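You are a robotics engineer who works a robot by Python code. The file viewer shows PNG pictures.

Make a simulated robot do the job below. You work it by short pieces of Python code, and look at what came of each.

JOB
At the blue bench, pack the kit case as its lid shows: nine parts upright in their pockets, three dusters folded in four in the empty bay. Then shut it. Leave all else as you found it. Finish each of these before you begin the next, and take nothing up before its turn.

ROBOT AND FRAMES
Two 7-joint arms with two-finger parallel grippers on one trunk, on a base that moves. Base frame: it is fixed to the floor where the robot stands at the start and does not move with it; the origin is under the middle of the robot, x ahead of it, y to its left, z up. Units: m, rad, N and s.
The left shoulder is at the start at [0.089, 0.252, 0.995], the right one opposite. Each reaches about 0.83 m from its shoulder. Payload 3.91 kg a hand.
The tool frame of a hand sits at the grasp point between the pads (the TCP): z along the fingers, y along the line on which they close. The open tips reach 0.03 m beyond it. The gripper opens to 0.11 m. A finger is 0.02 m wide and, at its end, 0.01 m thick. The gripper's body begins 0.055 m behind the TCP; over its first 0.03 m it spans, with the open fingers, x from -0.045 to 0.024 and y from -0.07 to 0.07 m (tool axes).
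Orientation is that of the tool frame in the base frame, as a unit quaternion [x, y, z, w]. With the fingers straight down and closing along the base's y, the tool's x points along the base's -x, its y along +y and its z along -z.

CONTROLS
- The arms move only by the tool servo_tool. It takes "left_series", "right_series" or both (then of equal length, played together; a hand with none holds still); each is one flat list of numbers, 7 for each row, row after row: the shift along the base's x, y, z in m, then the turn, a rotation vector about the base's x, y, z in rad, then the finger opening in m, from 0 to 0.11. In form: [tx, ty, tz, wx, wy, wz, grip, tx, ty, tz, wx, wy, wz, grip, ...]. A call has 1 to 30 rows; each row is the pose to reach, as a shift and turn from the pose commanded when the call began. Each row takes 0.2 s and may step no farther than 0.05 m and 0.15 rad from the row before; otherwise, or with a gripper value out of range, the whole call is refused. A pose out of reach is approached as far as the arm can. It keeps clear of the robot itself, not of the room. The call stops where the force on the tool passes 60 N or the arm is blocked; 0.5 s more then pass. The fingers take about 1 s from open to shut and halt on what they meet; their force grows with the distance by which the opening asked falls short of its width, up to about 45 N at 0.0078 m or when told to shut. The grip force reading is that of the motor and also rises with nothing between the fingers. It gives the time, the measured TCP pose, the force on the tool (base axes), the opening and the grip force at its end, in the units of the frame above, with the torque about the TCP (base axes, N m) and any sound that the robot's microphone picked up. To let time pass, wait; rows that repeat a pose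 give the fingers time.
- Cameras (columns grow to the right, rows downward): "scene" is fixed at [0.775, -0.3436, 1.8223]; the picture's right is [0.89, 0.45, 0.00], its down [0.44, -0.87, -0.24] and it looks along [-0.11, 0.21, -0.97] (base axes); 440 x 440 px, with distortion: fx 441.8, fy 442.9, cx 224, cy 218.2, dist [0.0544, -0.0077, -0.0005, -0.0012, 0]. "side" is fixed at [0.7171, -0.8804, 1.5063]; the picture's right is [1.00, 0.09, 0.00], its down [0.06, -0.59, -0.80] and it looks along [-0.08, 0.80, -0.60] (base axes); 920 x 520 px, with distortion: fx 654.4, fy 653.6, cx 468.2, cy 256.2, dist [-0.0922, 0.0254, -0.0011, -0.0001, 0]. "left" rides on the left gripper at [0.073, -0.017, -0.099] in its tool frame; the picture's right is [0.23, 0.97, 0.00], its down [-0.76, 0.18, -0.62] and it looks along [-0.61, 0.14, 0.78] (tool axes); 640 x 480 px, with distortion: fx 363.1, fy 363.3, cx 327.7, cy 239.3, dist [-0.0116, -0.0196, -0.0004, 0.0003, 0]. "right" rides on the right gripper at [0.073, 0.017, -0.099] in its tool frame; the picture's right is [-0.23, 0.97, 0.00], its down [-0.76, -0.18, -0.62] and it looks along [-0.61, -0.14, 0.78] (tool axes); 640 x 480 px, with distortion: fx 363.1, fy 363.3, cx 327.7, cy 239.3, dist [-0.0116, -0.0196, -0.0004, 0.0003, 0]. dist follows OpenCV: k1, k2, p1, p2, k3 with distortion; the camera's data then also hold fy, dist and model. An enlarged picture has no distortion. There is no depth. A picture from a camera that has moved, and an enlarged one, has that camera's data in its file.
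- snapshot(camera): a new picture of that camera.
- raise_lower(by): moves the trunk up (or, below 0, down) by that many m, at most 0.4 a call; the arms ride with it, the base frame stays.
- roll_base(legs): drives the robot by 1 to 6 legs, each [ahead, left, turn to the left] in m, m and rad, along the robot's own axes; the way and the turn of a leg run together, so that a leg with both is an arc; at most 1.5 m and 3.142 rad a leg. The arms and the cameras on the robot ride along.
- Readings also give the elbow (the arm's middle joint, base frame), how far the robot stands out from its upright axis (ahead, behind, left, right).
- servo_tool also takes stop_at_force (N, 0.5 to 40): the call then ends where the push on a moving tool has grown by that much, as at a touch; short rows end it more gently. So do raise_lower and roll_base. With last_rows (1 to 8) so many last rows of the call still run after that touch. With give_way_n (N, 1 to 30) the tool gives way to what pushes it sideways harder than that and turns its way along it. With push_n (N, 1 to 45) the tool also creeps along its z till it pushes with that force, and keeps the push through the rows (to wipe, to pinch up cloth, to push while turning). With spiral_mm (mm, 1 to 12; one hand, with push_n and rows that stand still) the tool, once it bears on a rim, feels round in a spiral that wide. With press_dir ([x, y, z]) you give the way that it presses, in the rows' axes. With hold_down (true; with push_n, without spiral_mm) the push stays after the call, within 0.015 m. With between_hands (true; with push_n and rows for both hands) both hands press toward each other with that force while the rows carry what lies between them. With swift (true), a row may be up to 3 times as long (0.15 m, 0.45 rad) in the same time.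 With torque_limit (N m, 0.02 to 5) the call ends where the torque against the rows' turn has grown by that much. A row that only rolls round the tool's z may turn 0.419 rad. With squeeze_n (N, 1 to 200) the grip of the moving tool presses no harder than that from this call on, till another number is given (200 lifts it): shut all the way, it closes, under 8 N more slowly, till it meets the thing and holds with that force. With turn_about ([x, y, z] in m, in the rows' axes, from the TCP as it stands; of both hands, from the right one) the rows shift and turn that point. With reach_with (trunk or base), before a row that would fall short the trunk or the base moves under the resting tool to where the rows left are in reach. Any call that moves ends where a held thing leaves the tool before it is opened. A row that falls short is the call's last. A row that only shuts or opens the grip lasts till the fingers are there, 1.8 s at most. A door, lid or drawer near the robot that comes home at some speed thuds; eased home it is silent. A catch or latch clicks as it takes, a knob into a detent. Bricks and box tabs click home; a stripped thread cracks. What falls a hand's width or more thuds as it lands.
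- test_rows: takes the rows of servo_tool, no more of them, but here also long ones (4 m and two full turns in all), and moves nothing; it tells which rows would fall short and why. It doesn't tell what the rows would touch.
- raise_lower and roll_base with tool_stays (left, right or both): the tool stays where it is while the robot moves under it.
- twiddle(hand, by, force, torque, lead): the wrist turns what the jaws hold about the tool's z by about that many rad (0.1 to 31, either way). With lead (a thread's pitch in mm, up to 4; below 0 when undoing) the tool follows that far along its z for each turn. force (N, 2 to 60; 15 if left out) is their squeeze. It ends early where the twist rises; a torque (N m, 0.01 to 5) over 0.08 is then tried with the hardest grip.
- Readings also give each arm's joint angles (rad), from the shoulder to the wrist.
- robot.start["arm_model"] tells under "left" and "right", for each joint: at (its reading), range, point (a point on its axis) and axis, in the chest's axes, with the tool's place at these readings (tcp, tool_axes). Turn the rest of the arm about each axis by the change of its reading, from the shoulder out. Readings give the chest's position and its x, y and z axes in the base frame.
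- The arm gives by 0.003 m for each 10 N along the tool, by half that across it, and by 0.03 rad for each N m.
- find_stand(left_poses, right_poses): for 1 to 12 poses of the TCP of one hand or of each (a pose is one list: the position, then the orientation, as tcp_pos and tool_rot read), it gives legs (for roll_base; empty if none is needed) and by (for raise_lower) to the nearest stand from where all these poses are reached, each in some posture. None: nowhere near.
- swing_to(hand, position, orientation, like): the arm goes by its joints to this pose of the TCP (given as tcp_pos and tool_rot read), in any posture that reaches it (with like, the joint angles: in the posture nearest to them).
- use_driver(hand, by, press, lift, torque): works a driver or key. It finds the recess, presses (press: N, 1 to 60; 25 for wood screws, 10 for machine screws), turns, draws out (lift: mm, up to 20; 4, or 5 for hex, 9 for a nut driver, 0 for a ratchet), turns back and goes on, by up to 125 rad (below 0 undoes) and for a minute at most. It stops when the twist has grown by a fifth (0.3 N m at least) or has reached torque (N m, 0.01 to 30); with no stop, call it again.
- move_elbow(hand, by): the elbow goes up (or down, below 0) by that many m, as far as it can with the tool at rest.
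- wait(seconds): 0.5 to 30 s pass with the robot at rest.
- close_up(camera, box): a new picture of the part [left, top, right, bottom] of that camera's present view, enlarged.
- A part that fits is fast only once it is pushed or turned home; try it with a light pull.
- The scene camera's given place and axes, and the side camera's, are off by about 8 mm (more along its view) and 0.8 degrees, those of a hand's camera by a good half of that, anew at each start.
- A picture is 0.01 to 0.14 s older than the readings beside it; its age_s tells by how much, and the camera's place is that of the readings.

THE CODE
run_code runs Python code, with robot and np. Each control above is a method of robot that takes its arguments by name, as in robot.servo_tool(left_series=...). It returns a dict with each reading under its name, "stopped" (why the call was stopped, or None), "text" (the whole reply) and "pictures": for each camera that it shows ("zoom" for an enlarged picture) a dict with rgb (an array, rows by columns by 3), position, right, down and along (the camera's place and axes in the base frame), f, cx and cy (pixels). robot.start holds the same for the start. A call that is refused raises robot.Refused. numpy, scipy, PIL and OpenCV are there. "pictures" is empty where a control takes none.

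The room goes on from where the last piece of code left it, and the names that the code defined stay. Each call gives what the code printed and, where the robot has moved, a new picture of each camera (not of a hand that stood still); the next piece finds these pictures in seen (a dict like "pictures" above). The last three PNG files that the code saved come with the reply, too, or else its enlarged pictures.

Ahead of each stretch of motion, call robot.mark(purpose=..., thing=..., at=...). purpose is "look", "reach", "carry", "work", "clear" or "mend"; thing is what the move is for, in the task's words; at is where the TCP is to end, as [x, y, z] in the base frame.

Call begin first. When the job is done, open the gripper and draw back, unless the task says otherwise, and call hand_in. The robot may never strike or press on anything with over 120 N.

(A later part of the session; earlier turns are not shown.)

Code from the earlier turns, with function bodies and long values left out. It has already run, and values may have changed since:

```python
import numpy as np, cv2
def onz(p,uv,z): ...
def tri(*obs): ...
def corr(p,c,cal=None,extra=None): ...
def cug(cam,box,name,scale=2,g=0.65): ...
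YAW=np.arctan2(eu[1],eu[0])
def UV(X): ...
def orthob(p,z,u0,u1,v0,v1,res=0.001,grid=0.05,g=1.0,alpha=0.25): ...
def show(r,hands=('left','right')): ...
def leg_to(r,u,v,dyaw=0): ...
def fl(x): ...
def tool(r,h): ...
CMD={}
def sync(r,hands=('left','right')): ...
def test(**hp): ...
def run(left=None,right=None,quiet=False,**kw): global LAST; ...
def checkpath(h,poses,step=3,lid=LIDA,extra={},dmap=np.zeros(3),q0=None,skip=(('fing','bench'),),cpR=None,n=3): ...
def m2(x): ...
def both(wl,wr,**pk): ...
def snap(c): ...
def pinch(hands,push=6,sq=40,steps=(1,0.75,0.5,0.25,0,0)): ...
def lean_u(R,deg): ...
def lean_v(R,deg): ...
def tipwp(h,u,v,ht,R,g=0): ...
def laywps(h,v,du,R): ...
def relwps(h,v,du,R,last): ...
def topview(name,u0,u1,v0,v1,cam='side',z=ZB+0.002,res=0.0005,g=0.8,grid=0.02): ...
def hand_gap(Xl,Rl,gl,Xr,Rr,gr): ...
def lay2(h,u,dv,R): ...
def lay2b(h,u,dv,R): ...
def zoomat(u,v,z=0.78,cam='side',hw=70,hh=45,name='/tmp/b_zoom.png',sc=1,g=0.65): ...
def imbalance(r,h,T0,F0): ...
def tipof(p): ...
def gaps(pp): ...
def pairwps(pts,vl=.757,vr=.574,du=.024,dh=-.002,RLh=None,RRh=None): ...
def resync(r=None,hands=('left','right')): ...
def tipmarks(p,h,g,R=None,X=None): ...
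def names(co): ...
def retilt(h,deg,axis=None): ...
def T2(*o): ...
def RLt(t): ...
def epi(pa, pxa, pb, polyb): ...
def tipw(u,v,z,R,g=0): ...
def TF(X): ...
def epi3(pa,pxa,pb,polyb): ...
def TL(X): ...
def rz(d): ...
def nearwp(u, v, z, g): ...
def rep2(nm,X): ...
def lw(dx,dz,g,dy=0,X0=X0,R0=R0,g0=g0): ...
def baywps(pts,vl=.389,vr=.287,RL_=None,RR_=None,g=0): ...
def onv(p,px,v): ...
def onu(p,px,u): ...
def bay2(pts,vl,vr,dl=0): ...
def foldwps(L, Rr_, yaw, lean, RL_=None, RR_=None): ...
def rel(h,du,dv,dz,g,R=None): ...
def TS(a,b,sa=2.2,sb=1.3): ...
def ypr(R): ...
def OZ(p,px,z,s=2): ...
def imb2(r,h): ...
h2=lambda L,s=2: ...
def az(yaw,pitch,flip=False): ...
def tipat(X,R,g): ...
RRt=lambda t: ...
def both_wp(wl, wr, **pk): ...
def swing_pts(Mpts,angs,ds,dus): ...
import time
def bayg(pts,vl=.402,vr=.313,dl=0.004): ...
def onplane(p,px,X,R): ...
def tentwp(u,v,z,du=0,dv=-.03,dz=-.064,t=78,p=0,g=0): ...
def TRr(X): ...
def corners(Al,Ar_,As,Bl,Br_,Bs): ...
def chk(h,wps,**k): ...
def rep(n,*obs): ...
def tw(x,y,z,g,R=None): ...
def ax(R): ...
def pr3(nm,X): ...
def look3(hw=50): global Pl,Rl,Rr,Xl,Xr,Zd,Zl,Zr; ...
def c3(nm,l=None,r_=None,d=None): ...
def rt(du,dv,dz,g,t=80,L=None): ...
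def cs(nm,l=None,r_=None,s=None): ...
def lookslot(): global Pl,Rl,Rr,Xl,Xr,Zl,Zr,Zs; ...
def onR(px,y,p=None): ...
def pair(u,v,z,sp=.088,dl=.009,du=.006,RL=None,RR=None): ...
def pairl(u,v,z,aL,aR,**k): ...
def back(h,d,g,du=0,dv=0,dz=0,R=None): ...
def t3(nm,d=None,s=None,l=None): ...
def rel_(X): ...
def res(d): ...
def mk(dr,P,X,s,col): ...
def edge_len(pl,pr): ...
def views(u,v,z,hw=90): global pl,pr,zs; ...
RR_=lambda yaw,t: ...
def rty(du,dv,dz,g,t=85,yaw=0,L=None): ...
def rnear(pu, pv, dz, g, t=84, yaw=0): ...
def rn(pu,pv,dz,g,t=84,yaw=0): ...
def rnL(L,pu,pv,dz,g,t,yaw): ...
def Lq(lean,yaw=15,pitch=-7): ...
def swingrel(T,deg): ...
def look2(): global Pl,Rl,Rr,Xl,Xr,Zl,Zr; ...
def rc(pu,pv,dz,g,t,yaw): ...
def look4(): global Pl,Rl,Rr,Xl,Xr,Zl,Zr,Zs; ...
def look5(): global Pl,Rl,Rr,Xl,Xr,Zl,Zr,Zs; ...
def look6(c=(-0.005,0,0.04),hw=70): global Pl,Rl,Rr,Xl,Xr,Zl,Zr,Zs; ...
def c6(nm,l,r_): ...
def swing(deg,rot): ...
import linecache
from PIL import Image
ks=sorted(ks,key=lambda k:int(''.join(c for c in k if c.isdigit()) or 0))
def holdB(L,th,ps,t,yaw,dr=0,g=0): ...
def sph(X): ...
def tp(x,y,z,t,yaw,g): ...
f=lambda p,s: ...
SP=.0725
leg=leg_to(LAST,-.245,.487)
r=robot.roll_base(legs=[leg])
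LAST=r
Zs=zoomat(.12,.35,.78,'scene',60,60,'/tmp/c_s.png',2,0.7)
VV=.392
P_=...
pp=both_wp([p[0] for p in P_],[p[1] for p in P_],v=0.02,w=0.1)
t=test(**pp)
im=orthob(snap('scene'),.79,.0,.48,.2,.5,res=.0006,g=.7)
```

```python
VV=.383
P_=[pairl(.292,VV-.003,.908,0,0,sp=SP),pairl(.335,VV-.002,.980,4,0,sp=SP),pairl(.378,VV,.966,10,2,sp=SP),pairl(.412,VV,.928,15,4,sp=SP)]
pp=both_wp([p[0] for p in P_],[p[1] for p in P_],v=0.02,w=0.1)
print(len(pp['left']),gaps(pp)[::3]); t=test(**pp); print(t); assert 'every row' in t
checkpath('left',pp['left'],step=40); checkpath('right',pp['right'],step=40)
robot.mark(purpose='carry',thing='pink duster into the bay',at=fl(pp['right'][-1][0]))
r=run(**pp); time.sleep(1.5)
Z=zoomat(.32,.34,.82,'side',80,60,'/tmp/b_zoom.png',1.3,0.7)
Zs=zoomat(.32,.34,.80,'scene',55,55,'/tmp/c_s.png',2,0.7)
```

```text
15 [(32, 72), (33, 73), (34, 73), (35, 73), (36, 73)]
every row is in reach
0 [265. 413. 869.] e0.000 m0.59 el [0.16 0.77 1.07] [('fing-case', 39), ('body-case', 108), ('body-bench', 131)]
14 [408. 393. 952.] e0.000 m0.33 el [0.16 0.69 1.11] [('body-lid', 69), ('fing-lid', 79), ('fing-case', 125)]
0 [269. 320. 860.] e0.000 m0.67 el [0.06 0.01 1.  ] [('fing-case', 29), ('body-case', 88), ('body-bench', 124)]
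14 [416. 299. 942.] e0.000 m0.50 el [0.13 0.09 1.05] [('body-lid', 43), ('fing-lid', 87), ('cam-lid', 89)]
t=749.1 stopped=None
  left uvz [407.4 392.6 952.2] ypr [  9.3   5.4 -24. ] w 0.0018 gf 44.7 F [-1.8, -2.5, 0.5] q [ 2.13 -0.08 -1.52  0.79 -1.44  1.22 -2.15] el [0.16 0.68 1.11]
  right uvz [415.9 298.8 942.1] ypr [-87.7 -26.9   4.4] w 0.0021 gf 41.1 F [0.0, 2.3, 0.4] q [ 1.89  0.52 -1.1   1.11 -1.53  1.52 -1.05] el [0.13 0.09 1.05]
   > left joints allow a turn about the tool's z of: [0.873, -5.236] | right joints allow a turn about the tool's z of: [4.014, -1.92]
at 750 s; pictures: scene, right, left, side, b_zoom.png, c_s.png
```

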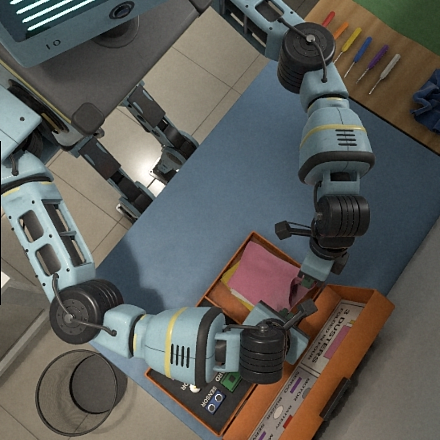

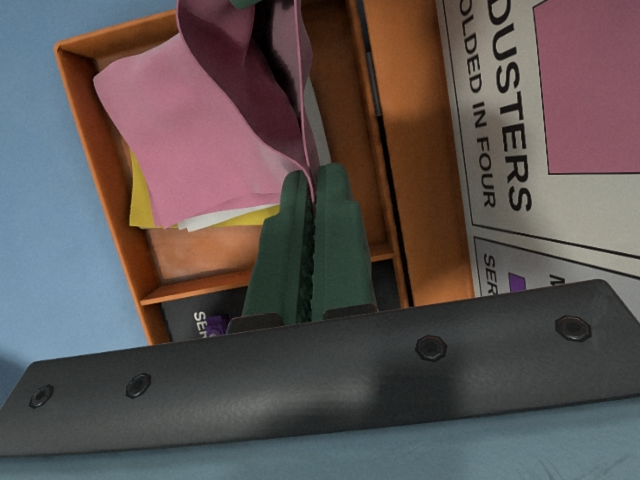

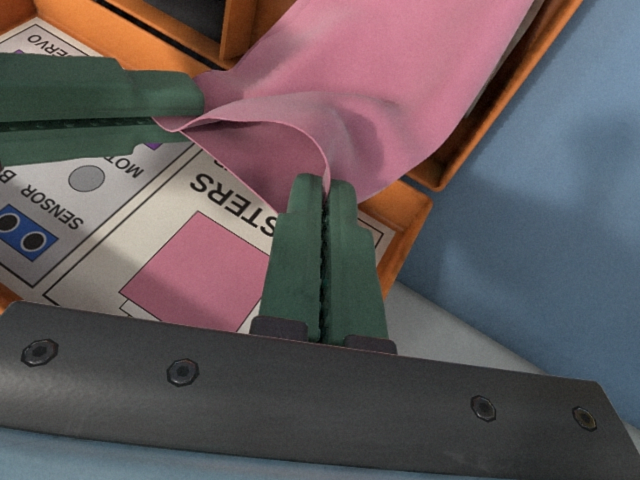

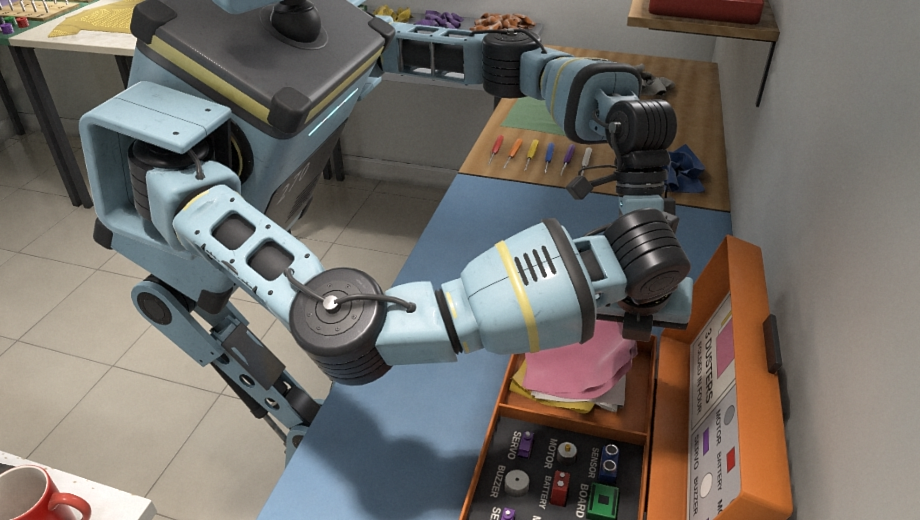

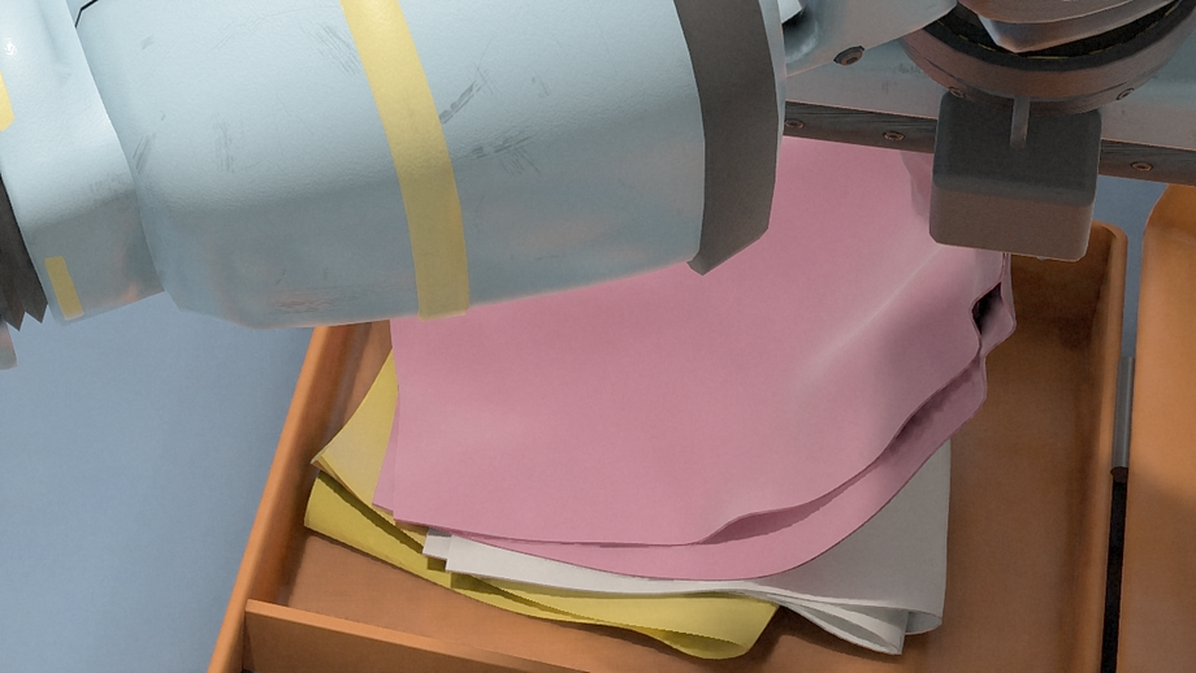

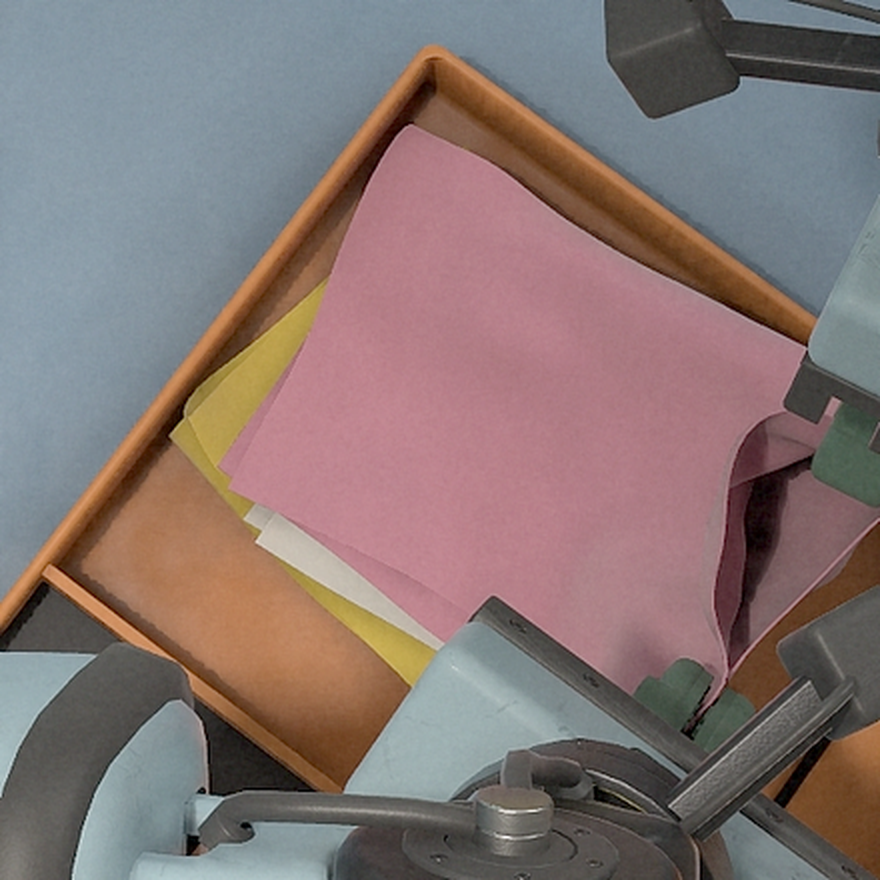

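```python
Xl,Rl=tool(LAST,'left'); Xr,Rr=tool(LAST,'right')
Zr=corr(cug('right',[60,10,380,250],'/tmp/b_r.png',2,0.7),'right')
for nm,ps,pd,prr in (('DB',(219,466),(373,502),None),('DA',(230,489),(394,518),None),('grey c',(255,542),(445,570),None)):
    X,e=tri((Zs,f(ps,2)),(Z,f(pd,1.3))); print(nm,np.round(UV(X)*1000),e)
for nm,p,z in (('fold end',(410,125),.802),('hem mid',(328,280),.797),('fold mid',(600,240),.81)):
    print(nm,np.round(UV(onz(Zs,f(p,2),z))*1000))
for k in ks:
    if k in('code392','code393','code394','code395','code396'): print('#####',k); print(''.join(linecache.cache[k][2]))
```

```text
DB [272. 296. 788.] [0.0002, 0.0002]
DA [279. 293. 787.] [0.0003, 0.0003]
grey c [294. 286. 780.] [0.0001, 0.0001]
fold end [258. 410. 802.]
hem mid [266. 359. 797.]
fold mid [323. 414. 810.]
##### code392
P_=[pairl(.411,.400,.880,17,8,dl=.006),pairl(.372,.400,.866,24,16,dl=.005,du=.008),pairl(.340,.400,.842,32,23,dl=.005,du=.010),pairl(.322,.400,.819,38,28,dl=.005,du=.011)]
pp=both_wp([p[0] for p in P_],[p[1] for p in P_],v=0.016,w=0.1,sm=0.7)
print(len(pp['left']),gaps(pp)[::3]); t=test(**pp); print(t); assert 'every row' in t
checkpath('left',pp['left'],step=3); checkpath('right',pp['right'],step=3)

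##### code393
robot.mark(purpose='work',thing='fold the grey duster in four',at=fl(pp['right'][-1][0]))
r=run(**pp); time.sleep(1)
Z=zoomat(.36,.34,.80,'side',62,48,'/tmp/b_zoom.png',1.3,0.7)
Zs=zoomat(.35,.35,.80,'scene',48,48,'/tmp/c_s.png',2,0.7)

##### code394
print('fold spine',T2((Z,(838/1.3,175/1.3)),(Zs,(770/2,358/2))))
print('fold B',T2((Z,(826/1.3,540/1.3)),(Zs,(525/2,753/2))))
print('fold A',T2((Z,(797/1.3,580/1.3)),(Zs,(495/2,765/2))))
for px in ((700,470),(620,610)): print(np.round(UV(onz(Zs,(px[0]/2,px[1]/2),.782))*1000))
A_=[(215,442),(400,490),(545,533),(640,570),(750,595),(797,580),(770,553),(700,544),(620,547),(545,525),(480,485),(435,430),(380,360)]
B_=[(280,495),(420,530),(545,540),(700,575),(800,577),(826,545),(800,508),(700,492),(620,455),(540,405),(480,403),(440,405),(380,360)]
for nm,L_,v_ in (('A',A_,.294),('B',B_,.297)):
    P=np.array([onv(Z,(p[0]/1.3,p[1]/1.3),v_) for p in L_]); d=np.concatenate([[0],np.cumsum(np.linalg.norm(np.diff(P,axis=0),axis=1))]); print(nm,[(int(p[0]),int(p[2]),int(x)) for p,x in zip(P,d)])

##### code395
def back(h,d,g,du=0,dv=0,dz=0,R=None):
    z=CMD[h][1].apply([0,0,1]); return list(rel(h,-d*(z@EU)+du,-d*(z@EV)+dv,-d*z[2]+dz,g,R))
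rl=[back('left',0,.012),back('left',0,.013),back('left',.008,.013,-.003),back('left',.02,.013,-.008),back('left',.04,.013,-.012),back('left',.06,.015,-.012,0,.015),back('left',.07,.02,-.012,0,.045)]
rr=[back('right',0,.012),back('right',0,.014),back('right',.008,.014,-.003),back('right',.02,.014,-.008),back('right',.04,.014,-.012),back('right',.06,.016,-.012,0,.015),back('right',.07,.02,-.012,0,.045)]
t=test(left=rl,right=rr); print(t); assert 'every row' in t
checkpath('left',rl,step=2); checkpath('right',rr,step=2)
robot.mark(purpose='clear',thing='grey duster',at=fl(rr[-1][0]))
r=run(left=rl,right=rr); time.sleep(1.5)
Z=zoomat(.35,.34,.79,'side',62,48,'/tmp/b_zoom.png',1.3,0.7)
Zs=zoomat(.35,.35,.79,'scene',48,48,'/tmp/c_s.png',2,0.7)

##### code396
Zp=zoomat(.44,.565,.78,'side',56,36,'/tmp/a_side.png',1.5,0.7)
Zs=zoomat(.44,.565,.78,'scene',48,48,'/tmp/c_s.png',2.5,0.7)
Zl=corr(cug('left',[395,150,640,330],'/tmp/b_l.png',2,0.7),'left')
at 750 s; pictures: b_r.png
```

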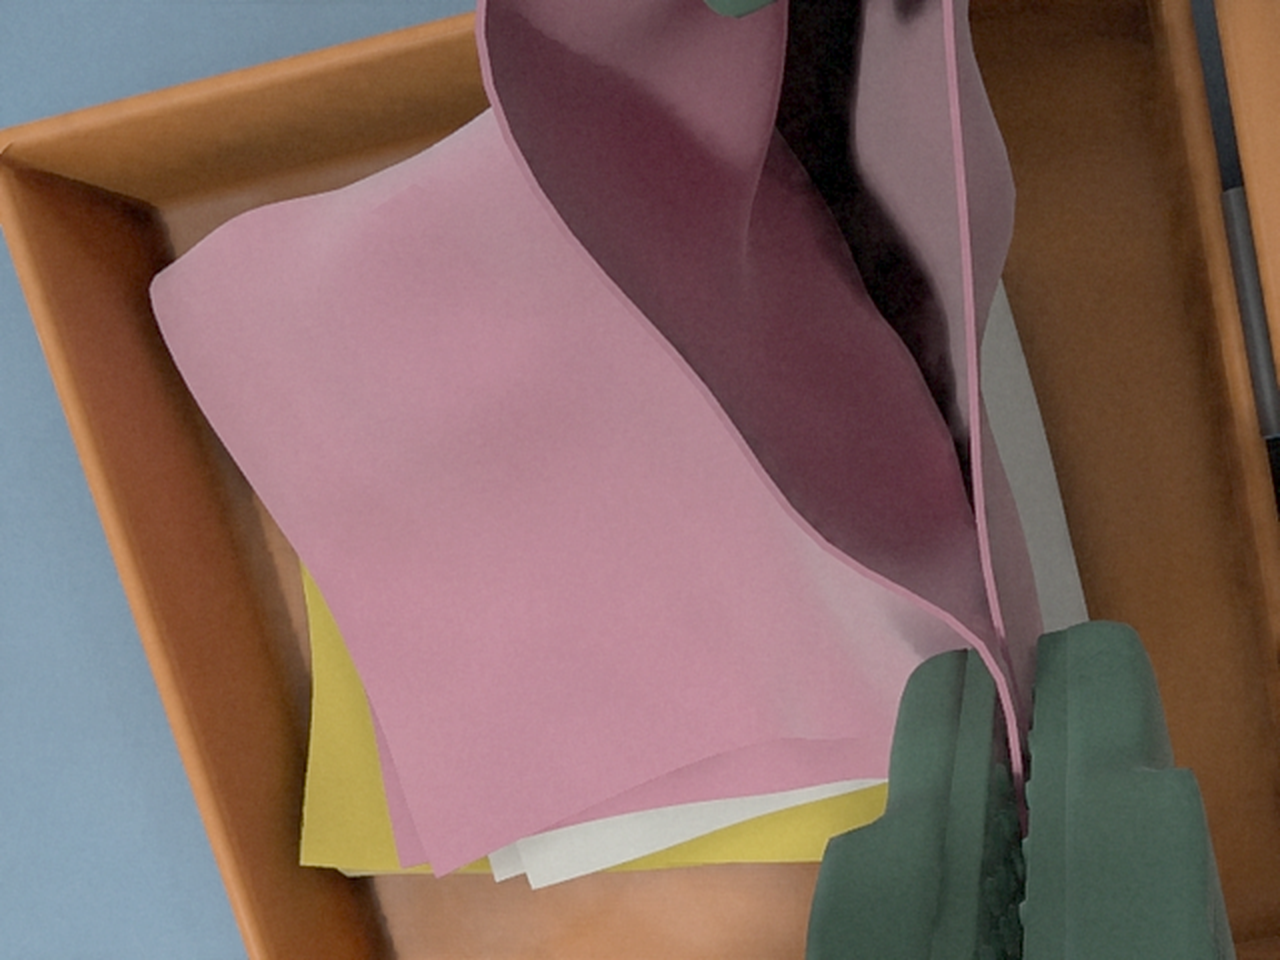

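```python
P_=[pairl(.418,VV,.940,16,5,sp=SP,du=.004),pairl(.417,VV+.002,.915,16.5,6.5,sp=SP,dl=.007,du=.005),pairl(.411,VV+.003,.888,17,8,dl=.006,sp=SP)]
pp=both_wp([p[0] for p in P_],[p[1] for p in P_],v=0.010,w=0.1,sm=0.3)
print(len(pp['left']),[np.round(UV(tipof(p))*1000).tolist() for p in pp['left']]); t=test(**pp); print(t); assert 'every row' in t
checkpath('left',pp['left'],step=3); checkpath('right',pp['right'],step=3)
```

```text
8 [[415.0, 383.0, 934.0], [418.0, 383.0, 937.0], [418.0, 384.0, 928.0], [417.0, 385.0, 918.0], [416.0, 385.0, 909.0], [413.0, 386.0, 899.0], [412.0, 386.0, 892.0], [411.0, 386.0, 888.0]]
every row is in reach
0 [411. 393. 958.] e0.000 m0.32 el [0.16 0.68 1.11] [('body-lid', 68), ('fing-lid', 78), ('fing-case', 130)]
3 [412. 395. 942.] e0.000 m0.34 el [0.16 0.69 1.1 ] [('body-lid', 63), ('fing-lid', 71), ('fing-case', 114)]
6 [407. 396. 915.] e0.000 m0.36 el [0.16 0.7  1.09] [('body-lid', 62), ('fing-lid', 69), ('fing-case', 90)]
7 [406. 396. 912.] e0.000 m0.37 el [0.16 0.7  1.09] [('body-lid', 62), ('fing-lid', 68), ('fing-case', 87)]
0 [418. 299. 948.] e0.000 m0.49 el [0.13 0.09 1.05] [('body-lid', 43), ('fing-lid', 85), ('cam-lid', 93)]
3 [419. 300. 934.] e0.000 m0.54 el [0.13 0.09 1.04] [('body-lid', 42), ('cam-lid', 87), ('fing-lid', 87)]
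6 [415. 301. 909.] e0.000 m0.60 el [0.12 0.08 1.03] [('body-lid', 52), ('fing-lid', 80), ('fing-case', 82)]
7 [414. 302. 905.] e0.000 m0.61 el [0.12 0.08 1.03] [('body-lid', 53), ('fing-lid', 77), ('fing-case', 79)]
at 750 s; pictures: scene, side
```

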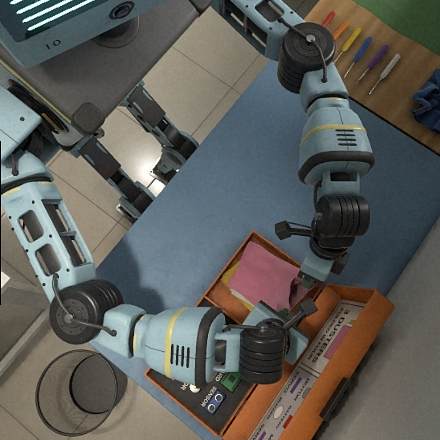

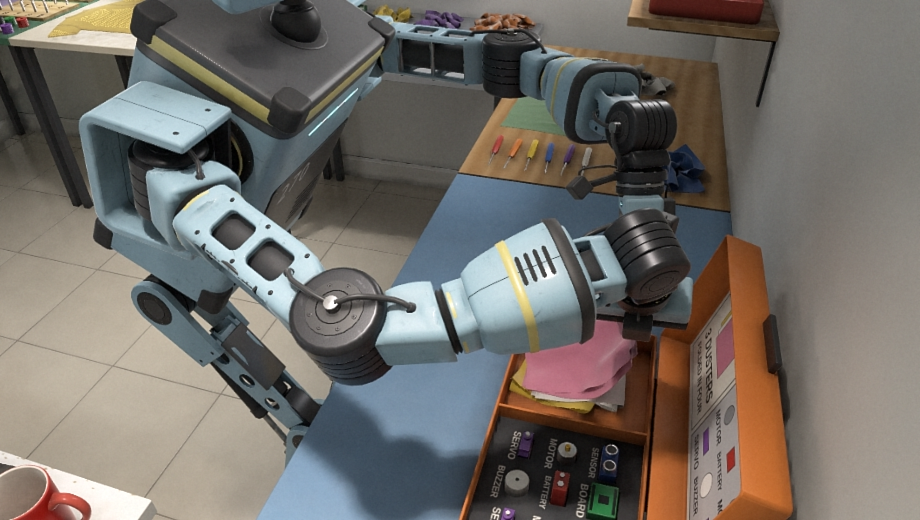

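```python
tb=[(.415,0,.934,15.5,4.5,.009,.005),(.419,0,.941,16,5,.009,.004),(.421,0,.941,16,5,.009,.003),(.420,.001,.931,16.3,6,.008,.004),(.418,.002,.917,16.5,6.5,.007,.005),(.415,.003,.903,16.8,7.3,.0065,.006),(.412,.003,.893,17,7.8,.006,.006),(.411,.003,.888,17,8,.006,.006)]
P_=[pairl(u,VV+dv,z,aL,aR,sp=SP,dl=dl,du=du) for u,dv,z,aL,aR,dl,du in tb]
pp=dict(left=[list(p[0]) for p in P_],right=[list(p[1]) for p in P_])
t=test(**pp); assert 'every row' in t
robot.mark(purpose='work',thing='fold the pink duster in four',at=fl(pp['right'][-1][0]))
r=run(**pp); time.sleep(1)
Z=zoomat(.35,.34,.81,'side',62,48,'/tmp/b_zoom.png',1.3,0.7)
Zs=zoomat(.33,.35,.80,'scene',52,52,'/tmp/c_s.png',2,0.7)
```

```text
t=751.6 stopped=None
  left uvz [405.7 396.1 912. ] ypr [  9.1   7.8 -24.5] w 0.0018 gf 45.1 F [-1.7, -2.5, 0.5] q [ 2.07 -0.03 -1.57  0.89 -1.5   1.12 -2.11] el [0.16 0.7  1.09]
  right uvz [413.3 301.9 905. ] ypr [-86.  -26.9   8.9] w 0.0021 gf 41.0 F [-0.1, 2.3, 0.9] q [ 1.8   0.56 -1.1   1.21 -1.58  1.4  -1.05] el [0.12 0.08 1.02]
   > left joints allow a turn about the tool's z of: [0.873, -5.061] | right joints allow a turn about the tool's z of: [4.014, -1.92]
at 752 s; pictures: scene, right, left, side, b_zoom.png, c_s.png
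```

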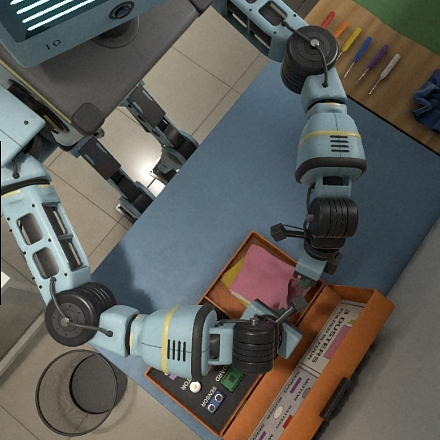

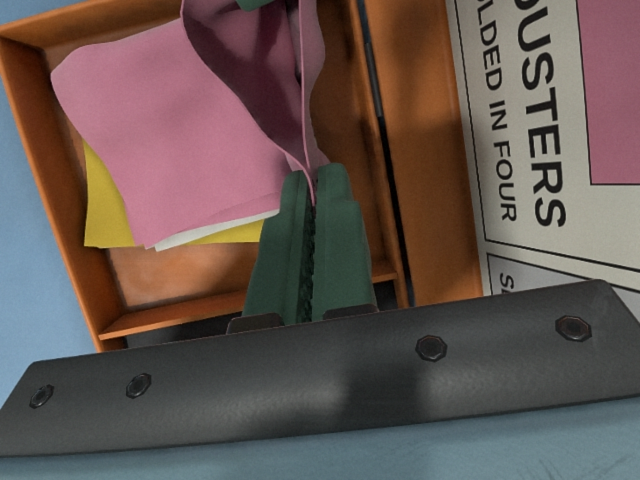

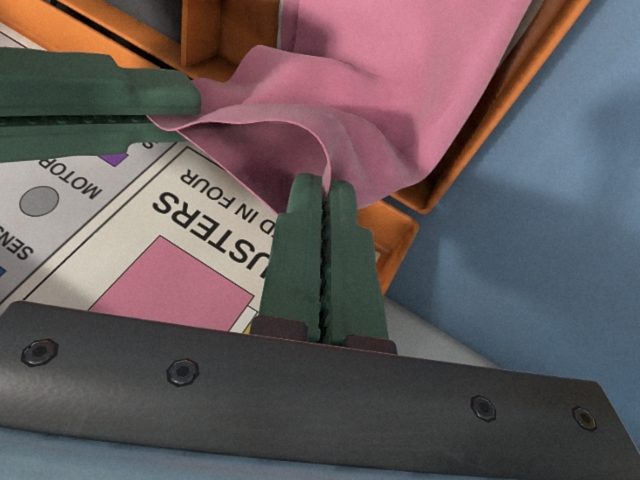

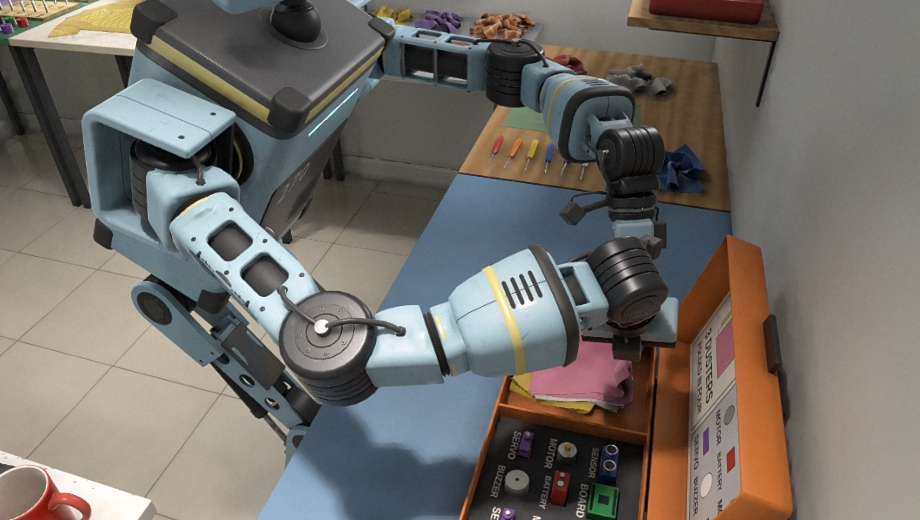

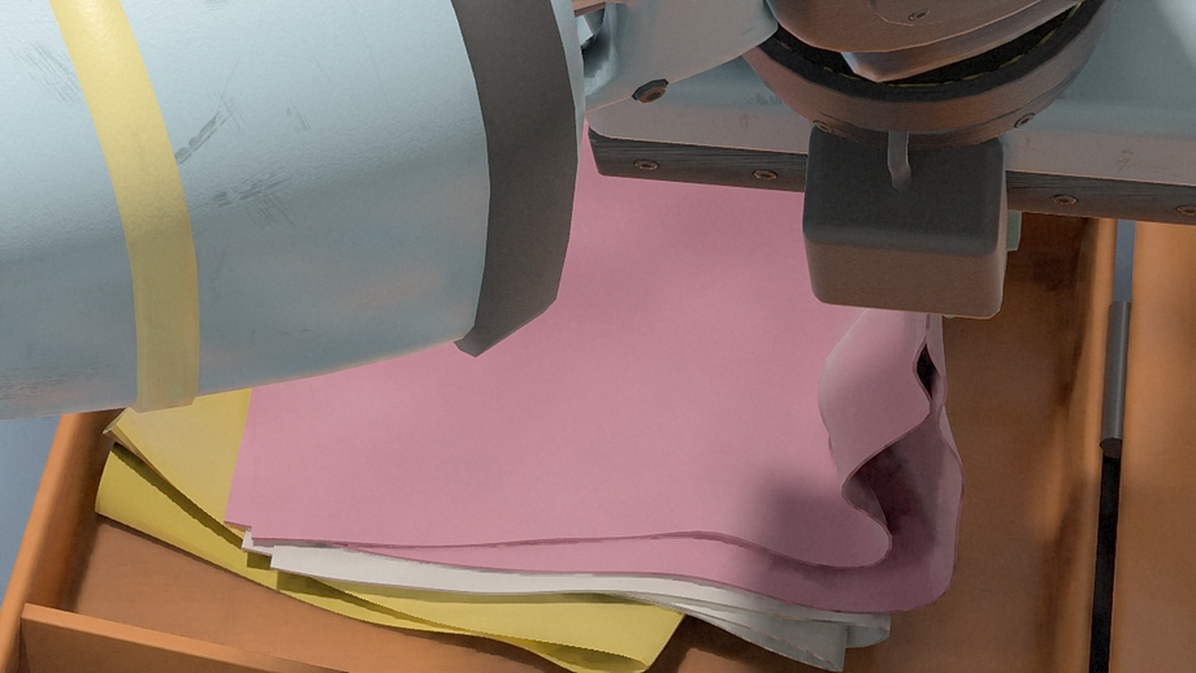

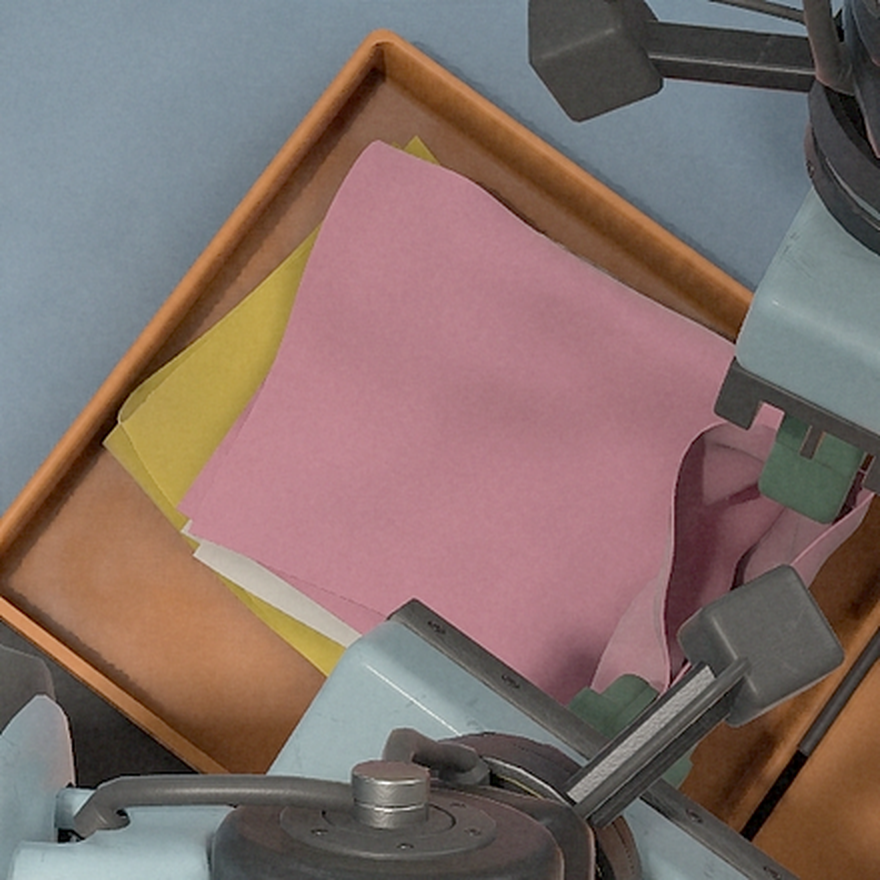

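```python
Vf=VV+.003
P_=[pairl(.378,Vf,.888,24,16,dl=.005,du=.009,sp=SP),pairl(.343,Vf,.867,31,22,dl=.005,du=.012,sp=SP),pairl(.323,Vf,.843,36,26,dl=.005,du=.014,sp=SP),pairl(.317,Vf,.828,38,28,dl=.005,du=.015,sp=SP)]
pp=both_wp([p[0] for p in P_],[p[1] for p in P_],v=0.015,w=0.1,sm=0.7)
print(len(pp['left']),gaps(pp)[::3]); t=test(**pp); print(t); assert 'every row' in t
checkpath('left',pp['left'],step=4); checkpath('right',pp['right'],step=4)
assert min(g[0] for g in gaps(pp))>=12
r=run(**pp); time.sleep(1)
Z=zoomat(.36,.34,.80,'side',62,48,'/tmp/b_zoom.png',1.3,0.7)
Zs=zoomat(.35,.35,.80,'scene',48,48,'/tmp/c_s.png',2,0.7)
```

```text
10 [(37, 73), (37, 73), (37, 73), (37, 74)]
every row is in reach
0 [396. 396. 912.] e0.000 m0.41 el [0.16 0.71 1.09] [('body-lid', 73), ('fing-lid', 76), ('fing-case', 87)]
4 [342. 396. 895.] e0.000 m0.54 el [0.16 0.76 1.1 ] [('fing-case', 72), ('body-case', 112), ('fing-lid', 116)]
8 [306. 396. 854.] e0.000 m0.57 el [0.16 0.76 1.08] [('fing-case', 43), ('body-case', 67), ('body-bench', 97)]
9 [304. 396. 848.] e0.000 m0.57 el [0.16 0.76 1.08] [('fing-case', 41), ('body-case', 62), ('body-bench', 92)]
0 [405. 302. 905.] e0.000 m0.64 el [0.11 0.07 1.02] [('body-lid', 65), ('fing-lid', 81), ('fing-case', 82)]
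4 [355. 302. 889.] e0.000 m0.82 el [0.06 0.02 1.  ] [('fing-case', 83), ('fing-lid', 103), ('body-case', 107)]
8 [323. 302. 849.] e0.000 m0.64 el [ 0.03 -0.01  0.98] [('body-case', 56), ('fing-case', 60), ('body-bench', 93)]
9 [321. 302. 844.] e0.000 m0.63 el [ 0.03 -0.01  0.98] [('body-case', 50), ('fing-case', 57), ('body-bench', 86)]
t=754.1 stopped=None
  left uvz [303.3 396.  848.7] ypr [ 10.4  28.4 -28.3] w 0.0018 gf 44.9 F [-0.9, -2.2, 0.7] q [ 2.07  0.16 -1.84  1.67 -2.27  0.91 -1.27] el [0.16 0.76 1.08]
  right uvz [319.9 301.  843.8] ypr [-76.5 -23.9  30.8] w 0.0021 gf 41.5 F [-0.4, 1.7, 0.5] q [ 1.53  0.9  -1.16  1.88 -1.96  0.97 -0.77] el [ 0.03 -0.01  0.98]
   > left joints allow a turn about the tool's z of: [2.269, -5.061] | right joints allow a turn about the tool's z of: [4.712, -2.269]
at 754 s; pictures: scene, right, left, side, b_zoom.png, c_s.png
```

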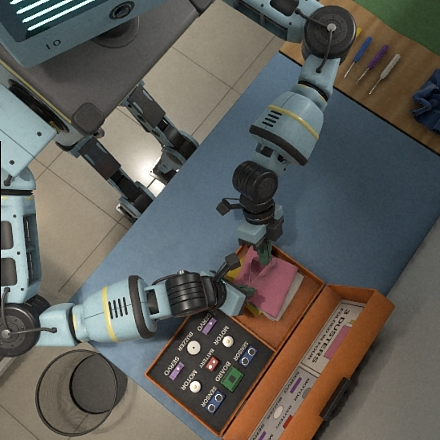

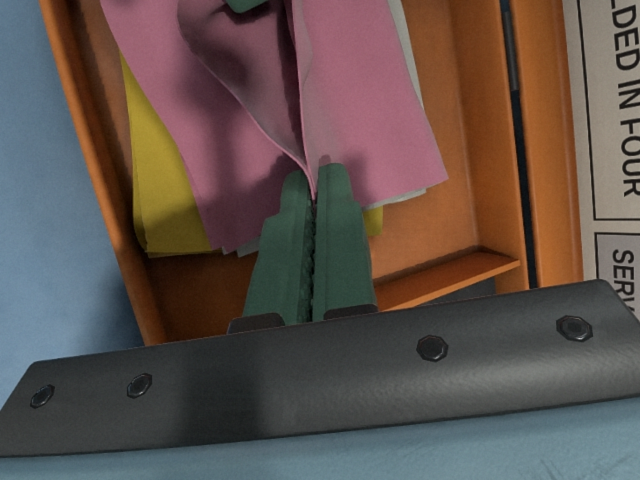

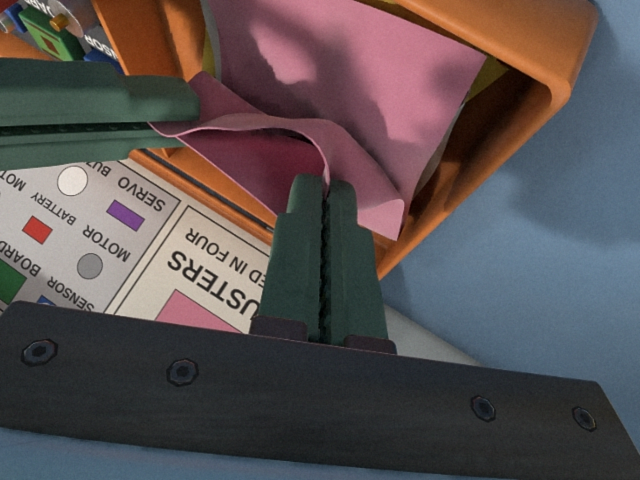

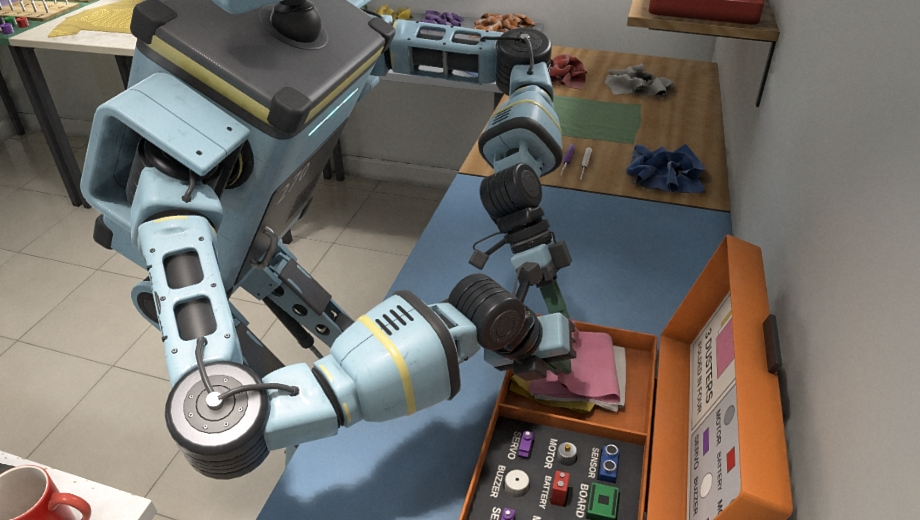

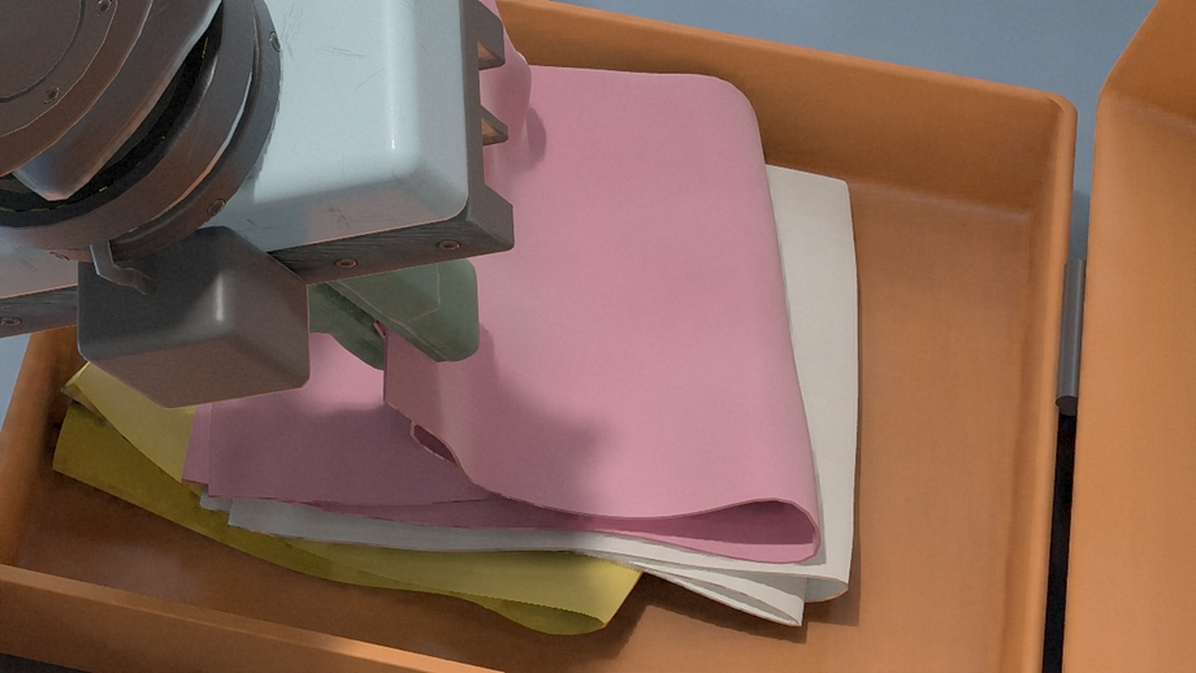

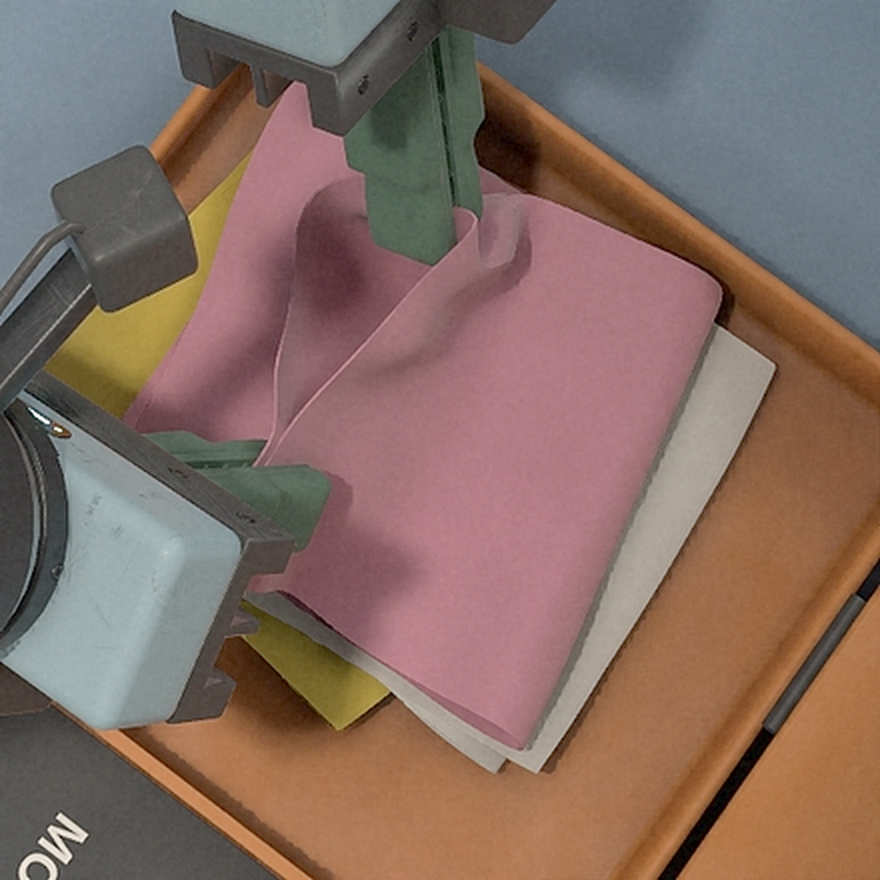

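```python
print('fold B',T2((Z,(820/1.3,540/1.3)),(Zs,(525/2,748/2))))
print('fold spine',T2((Z,(740/1.3,90/1.3)),(Zs,(720/2,288/2))))
B_=[(183,481),(300,503),(430,522),(600,530),(700,548),(800,562),(820,540),(810,512),(775,499),(700,511),(630,518),(540,507),(480,485),(440,440),(385,400),(383,335)]
P=np.array([onv(Z,(p[0]/1.3,p[1]/1.3),.292) for p in B_]); d=np.concatenate([[0],np.cumsum(np.linalg.norm(np.diff(P,axis=0),axis=1))]); print([(int(p[0]),int(p[2]),int(x)) for p,x in zip(P,d)])
Xl,Rl=tool(LAST,'left'); Xr,Rr=tool(LAST,'right')
Zl=corr(cug('left',[140,0,540,300],'/tmp/a_l.png',2,0.7),'left')
Zr=corr(cug('right',[90,0,490,300],'/tmp/b_r.png',2,0.7),'right')
```

```text
fold B (array([411., 302., 794.]), [0.0003, 0.0003])
fold spine (array([383., 426., 797.]), [0.0012, 0.0012])
[(283, 783, 0), (307, 784, 24), (334, 786, 51), (368, 794, 86), (388, 795, 106), (408, 797, 126), (411, 805, 134), (408, 812, 142), (400, 814, 150), (387, 806, 165), (373, 800, 181), (356, 797, 198), (343, 800, 211), (334, 811, 225), (322, 819, 240), (320, 838, 259)]
at 754 s; pictures: a_l.png, b_r.png
```

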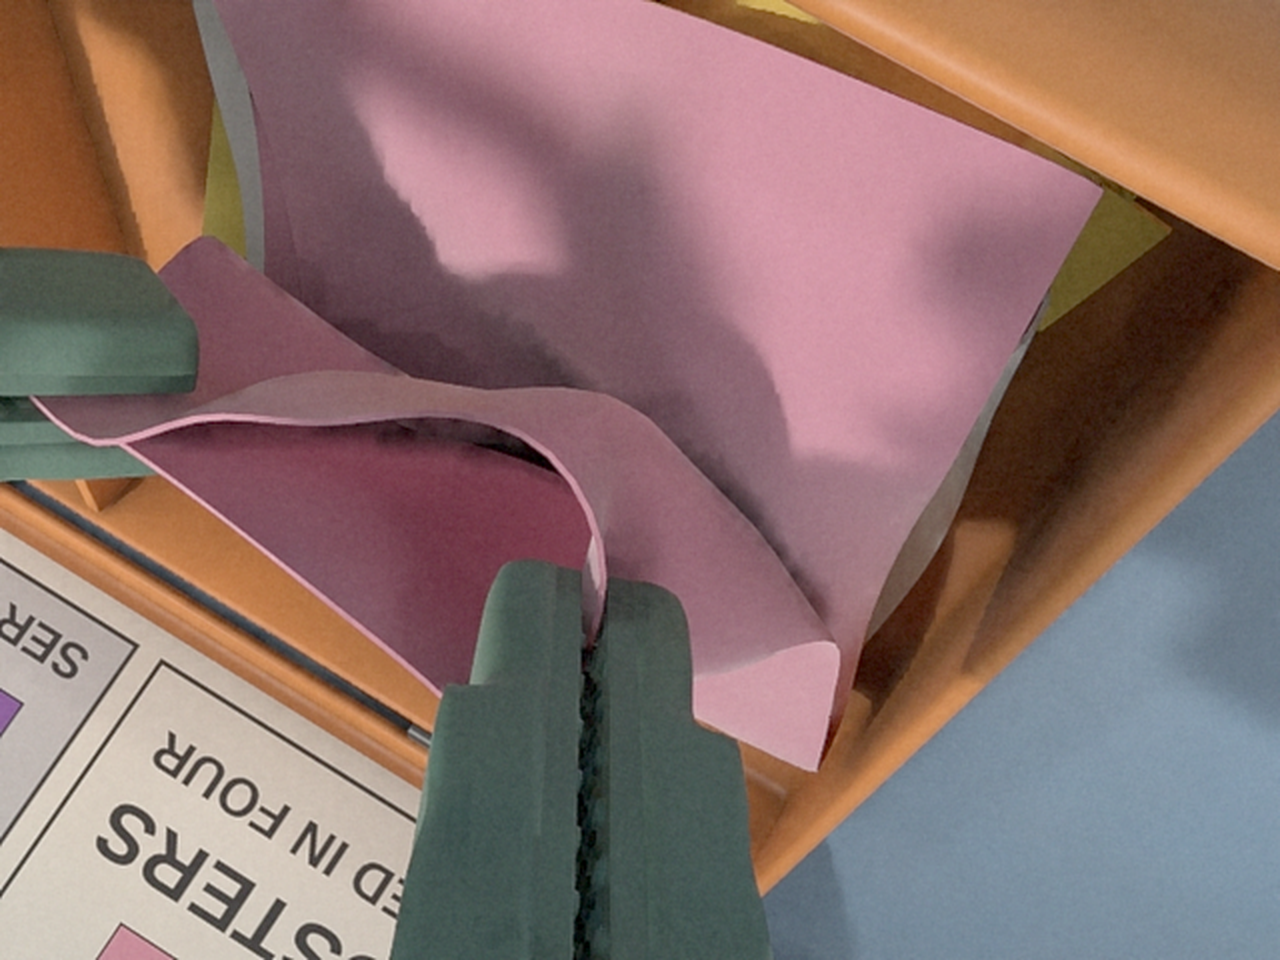

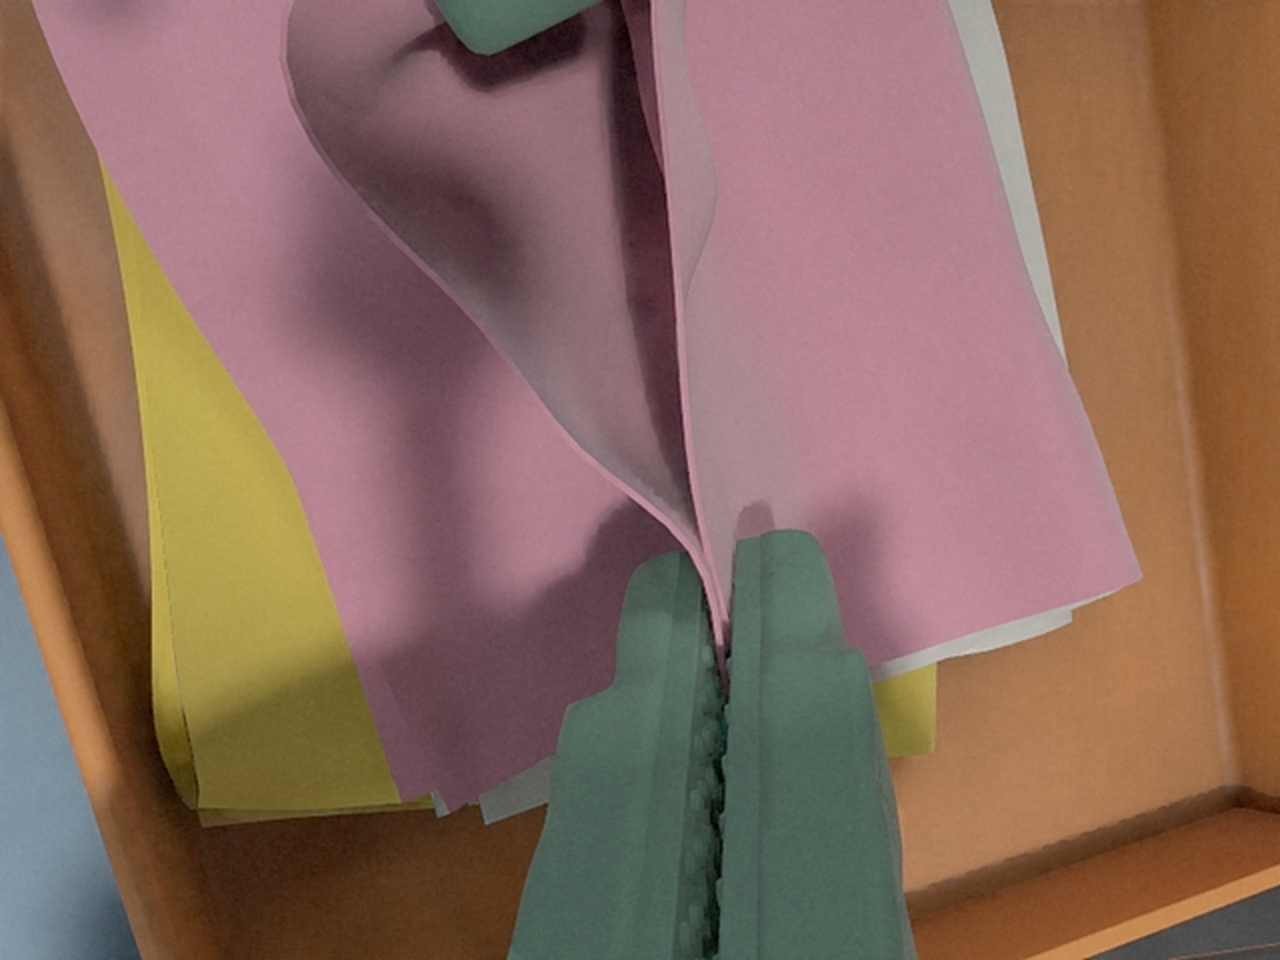

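```python
im=orthob(Zs,.802,.24,.46,.24,.45,res=.00025,grid=.02,g=.7); Image.fromarray(im).save('/tmp/d_o.png')
X,e=tri((Zl,f((1102,187),2)),(Zs,f((300,80),2))); print('hem fold end',np.round(UV(X)*1000),e)
X,e=tri((Zl,f((817,770),2)),(Zs,f((720,290),2))); print('fold corner',np.round(UV(X)*1000),e)
X,e=tri((Zl,f((836,645),2)),(Zs,f((520,197),2))); print('spine kink',np.round(UV(X)*1000),e)
print(UV(tipof((Xl,Rl))))
```

```text
hem fold end [266. 409. 780.] [0.0017, 0.0017]
fold corner [385. 426. 791.] [0.0002, 0.0002]
spine kink [330. 414. 801.] [0.0007, 0.0007]
[0.3163 0.3857 0.8283]
at 754 s; pictures: d_o.png
```

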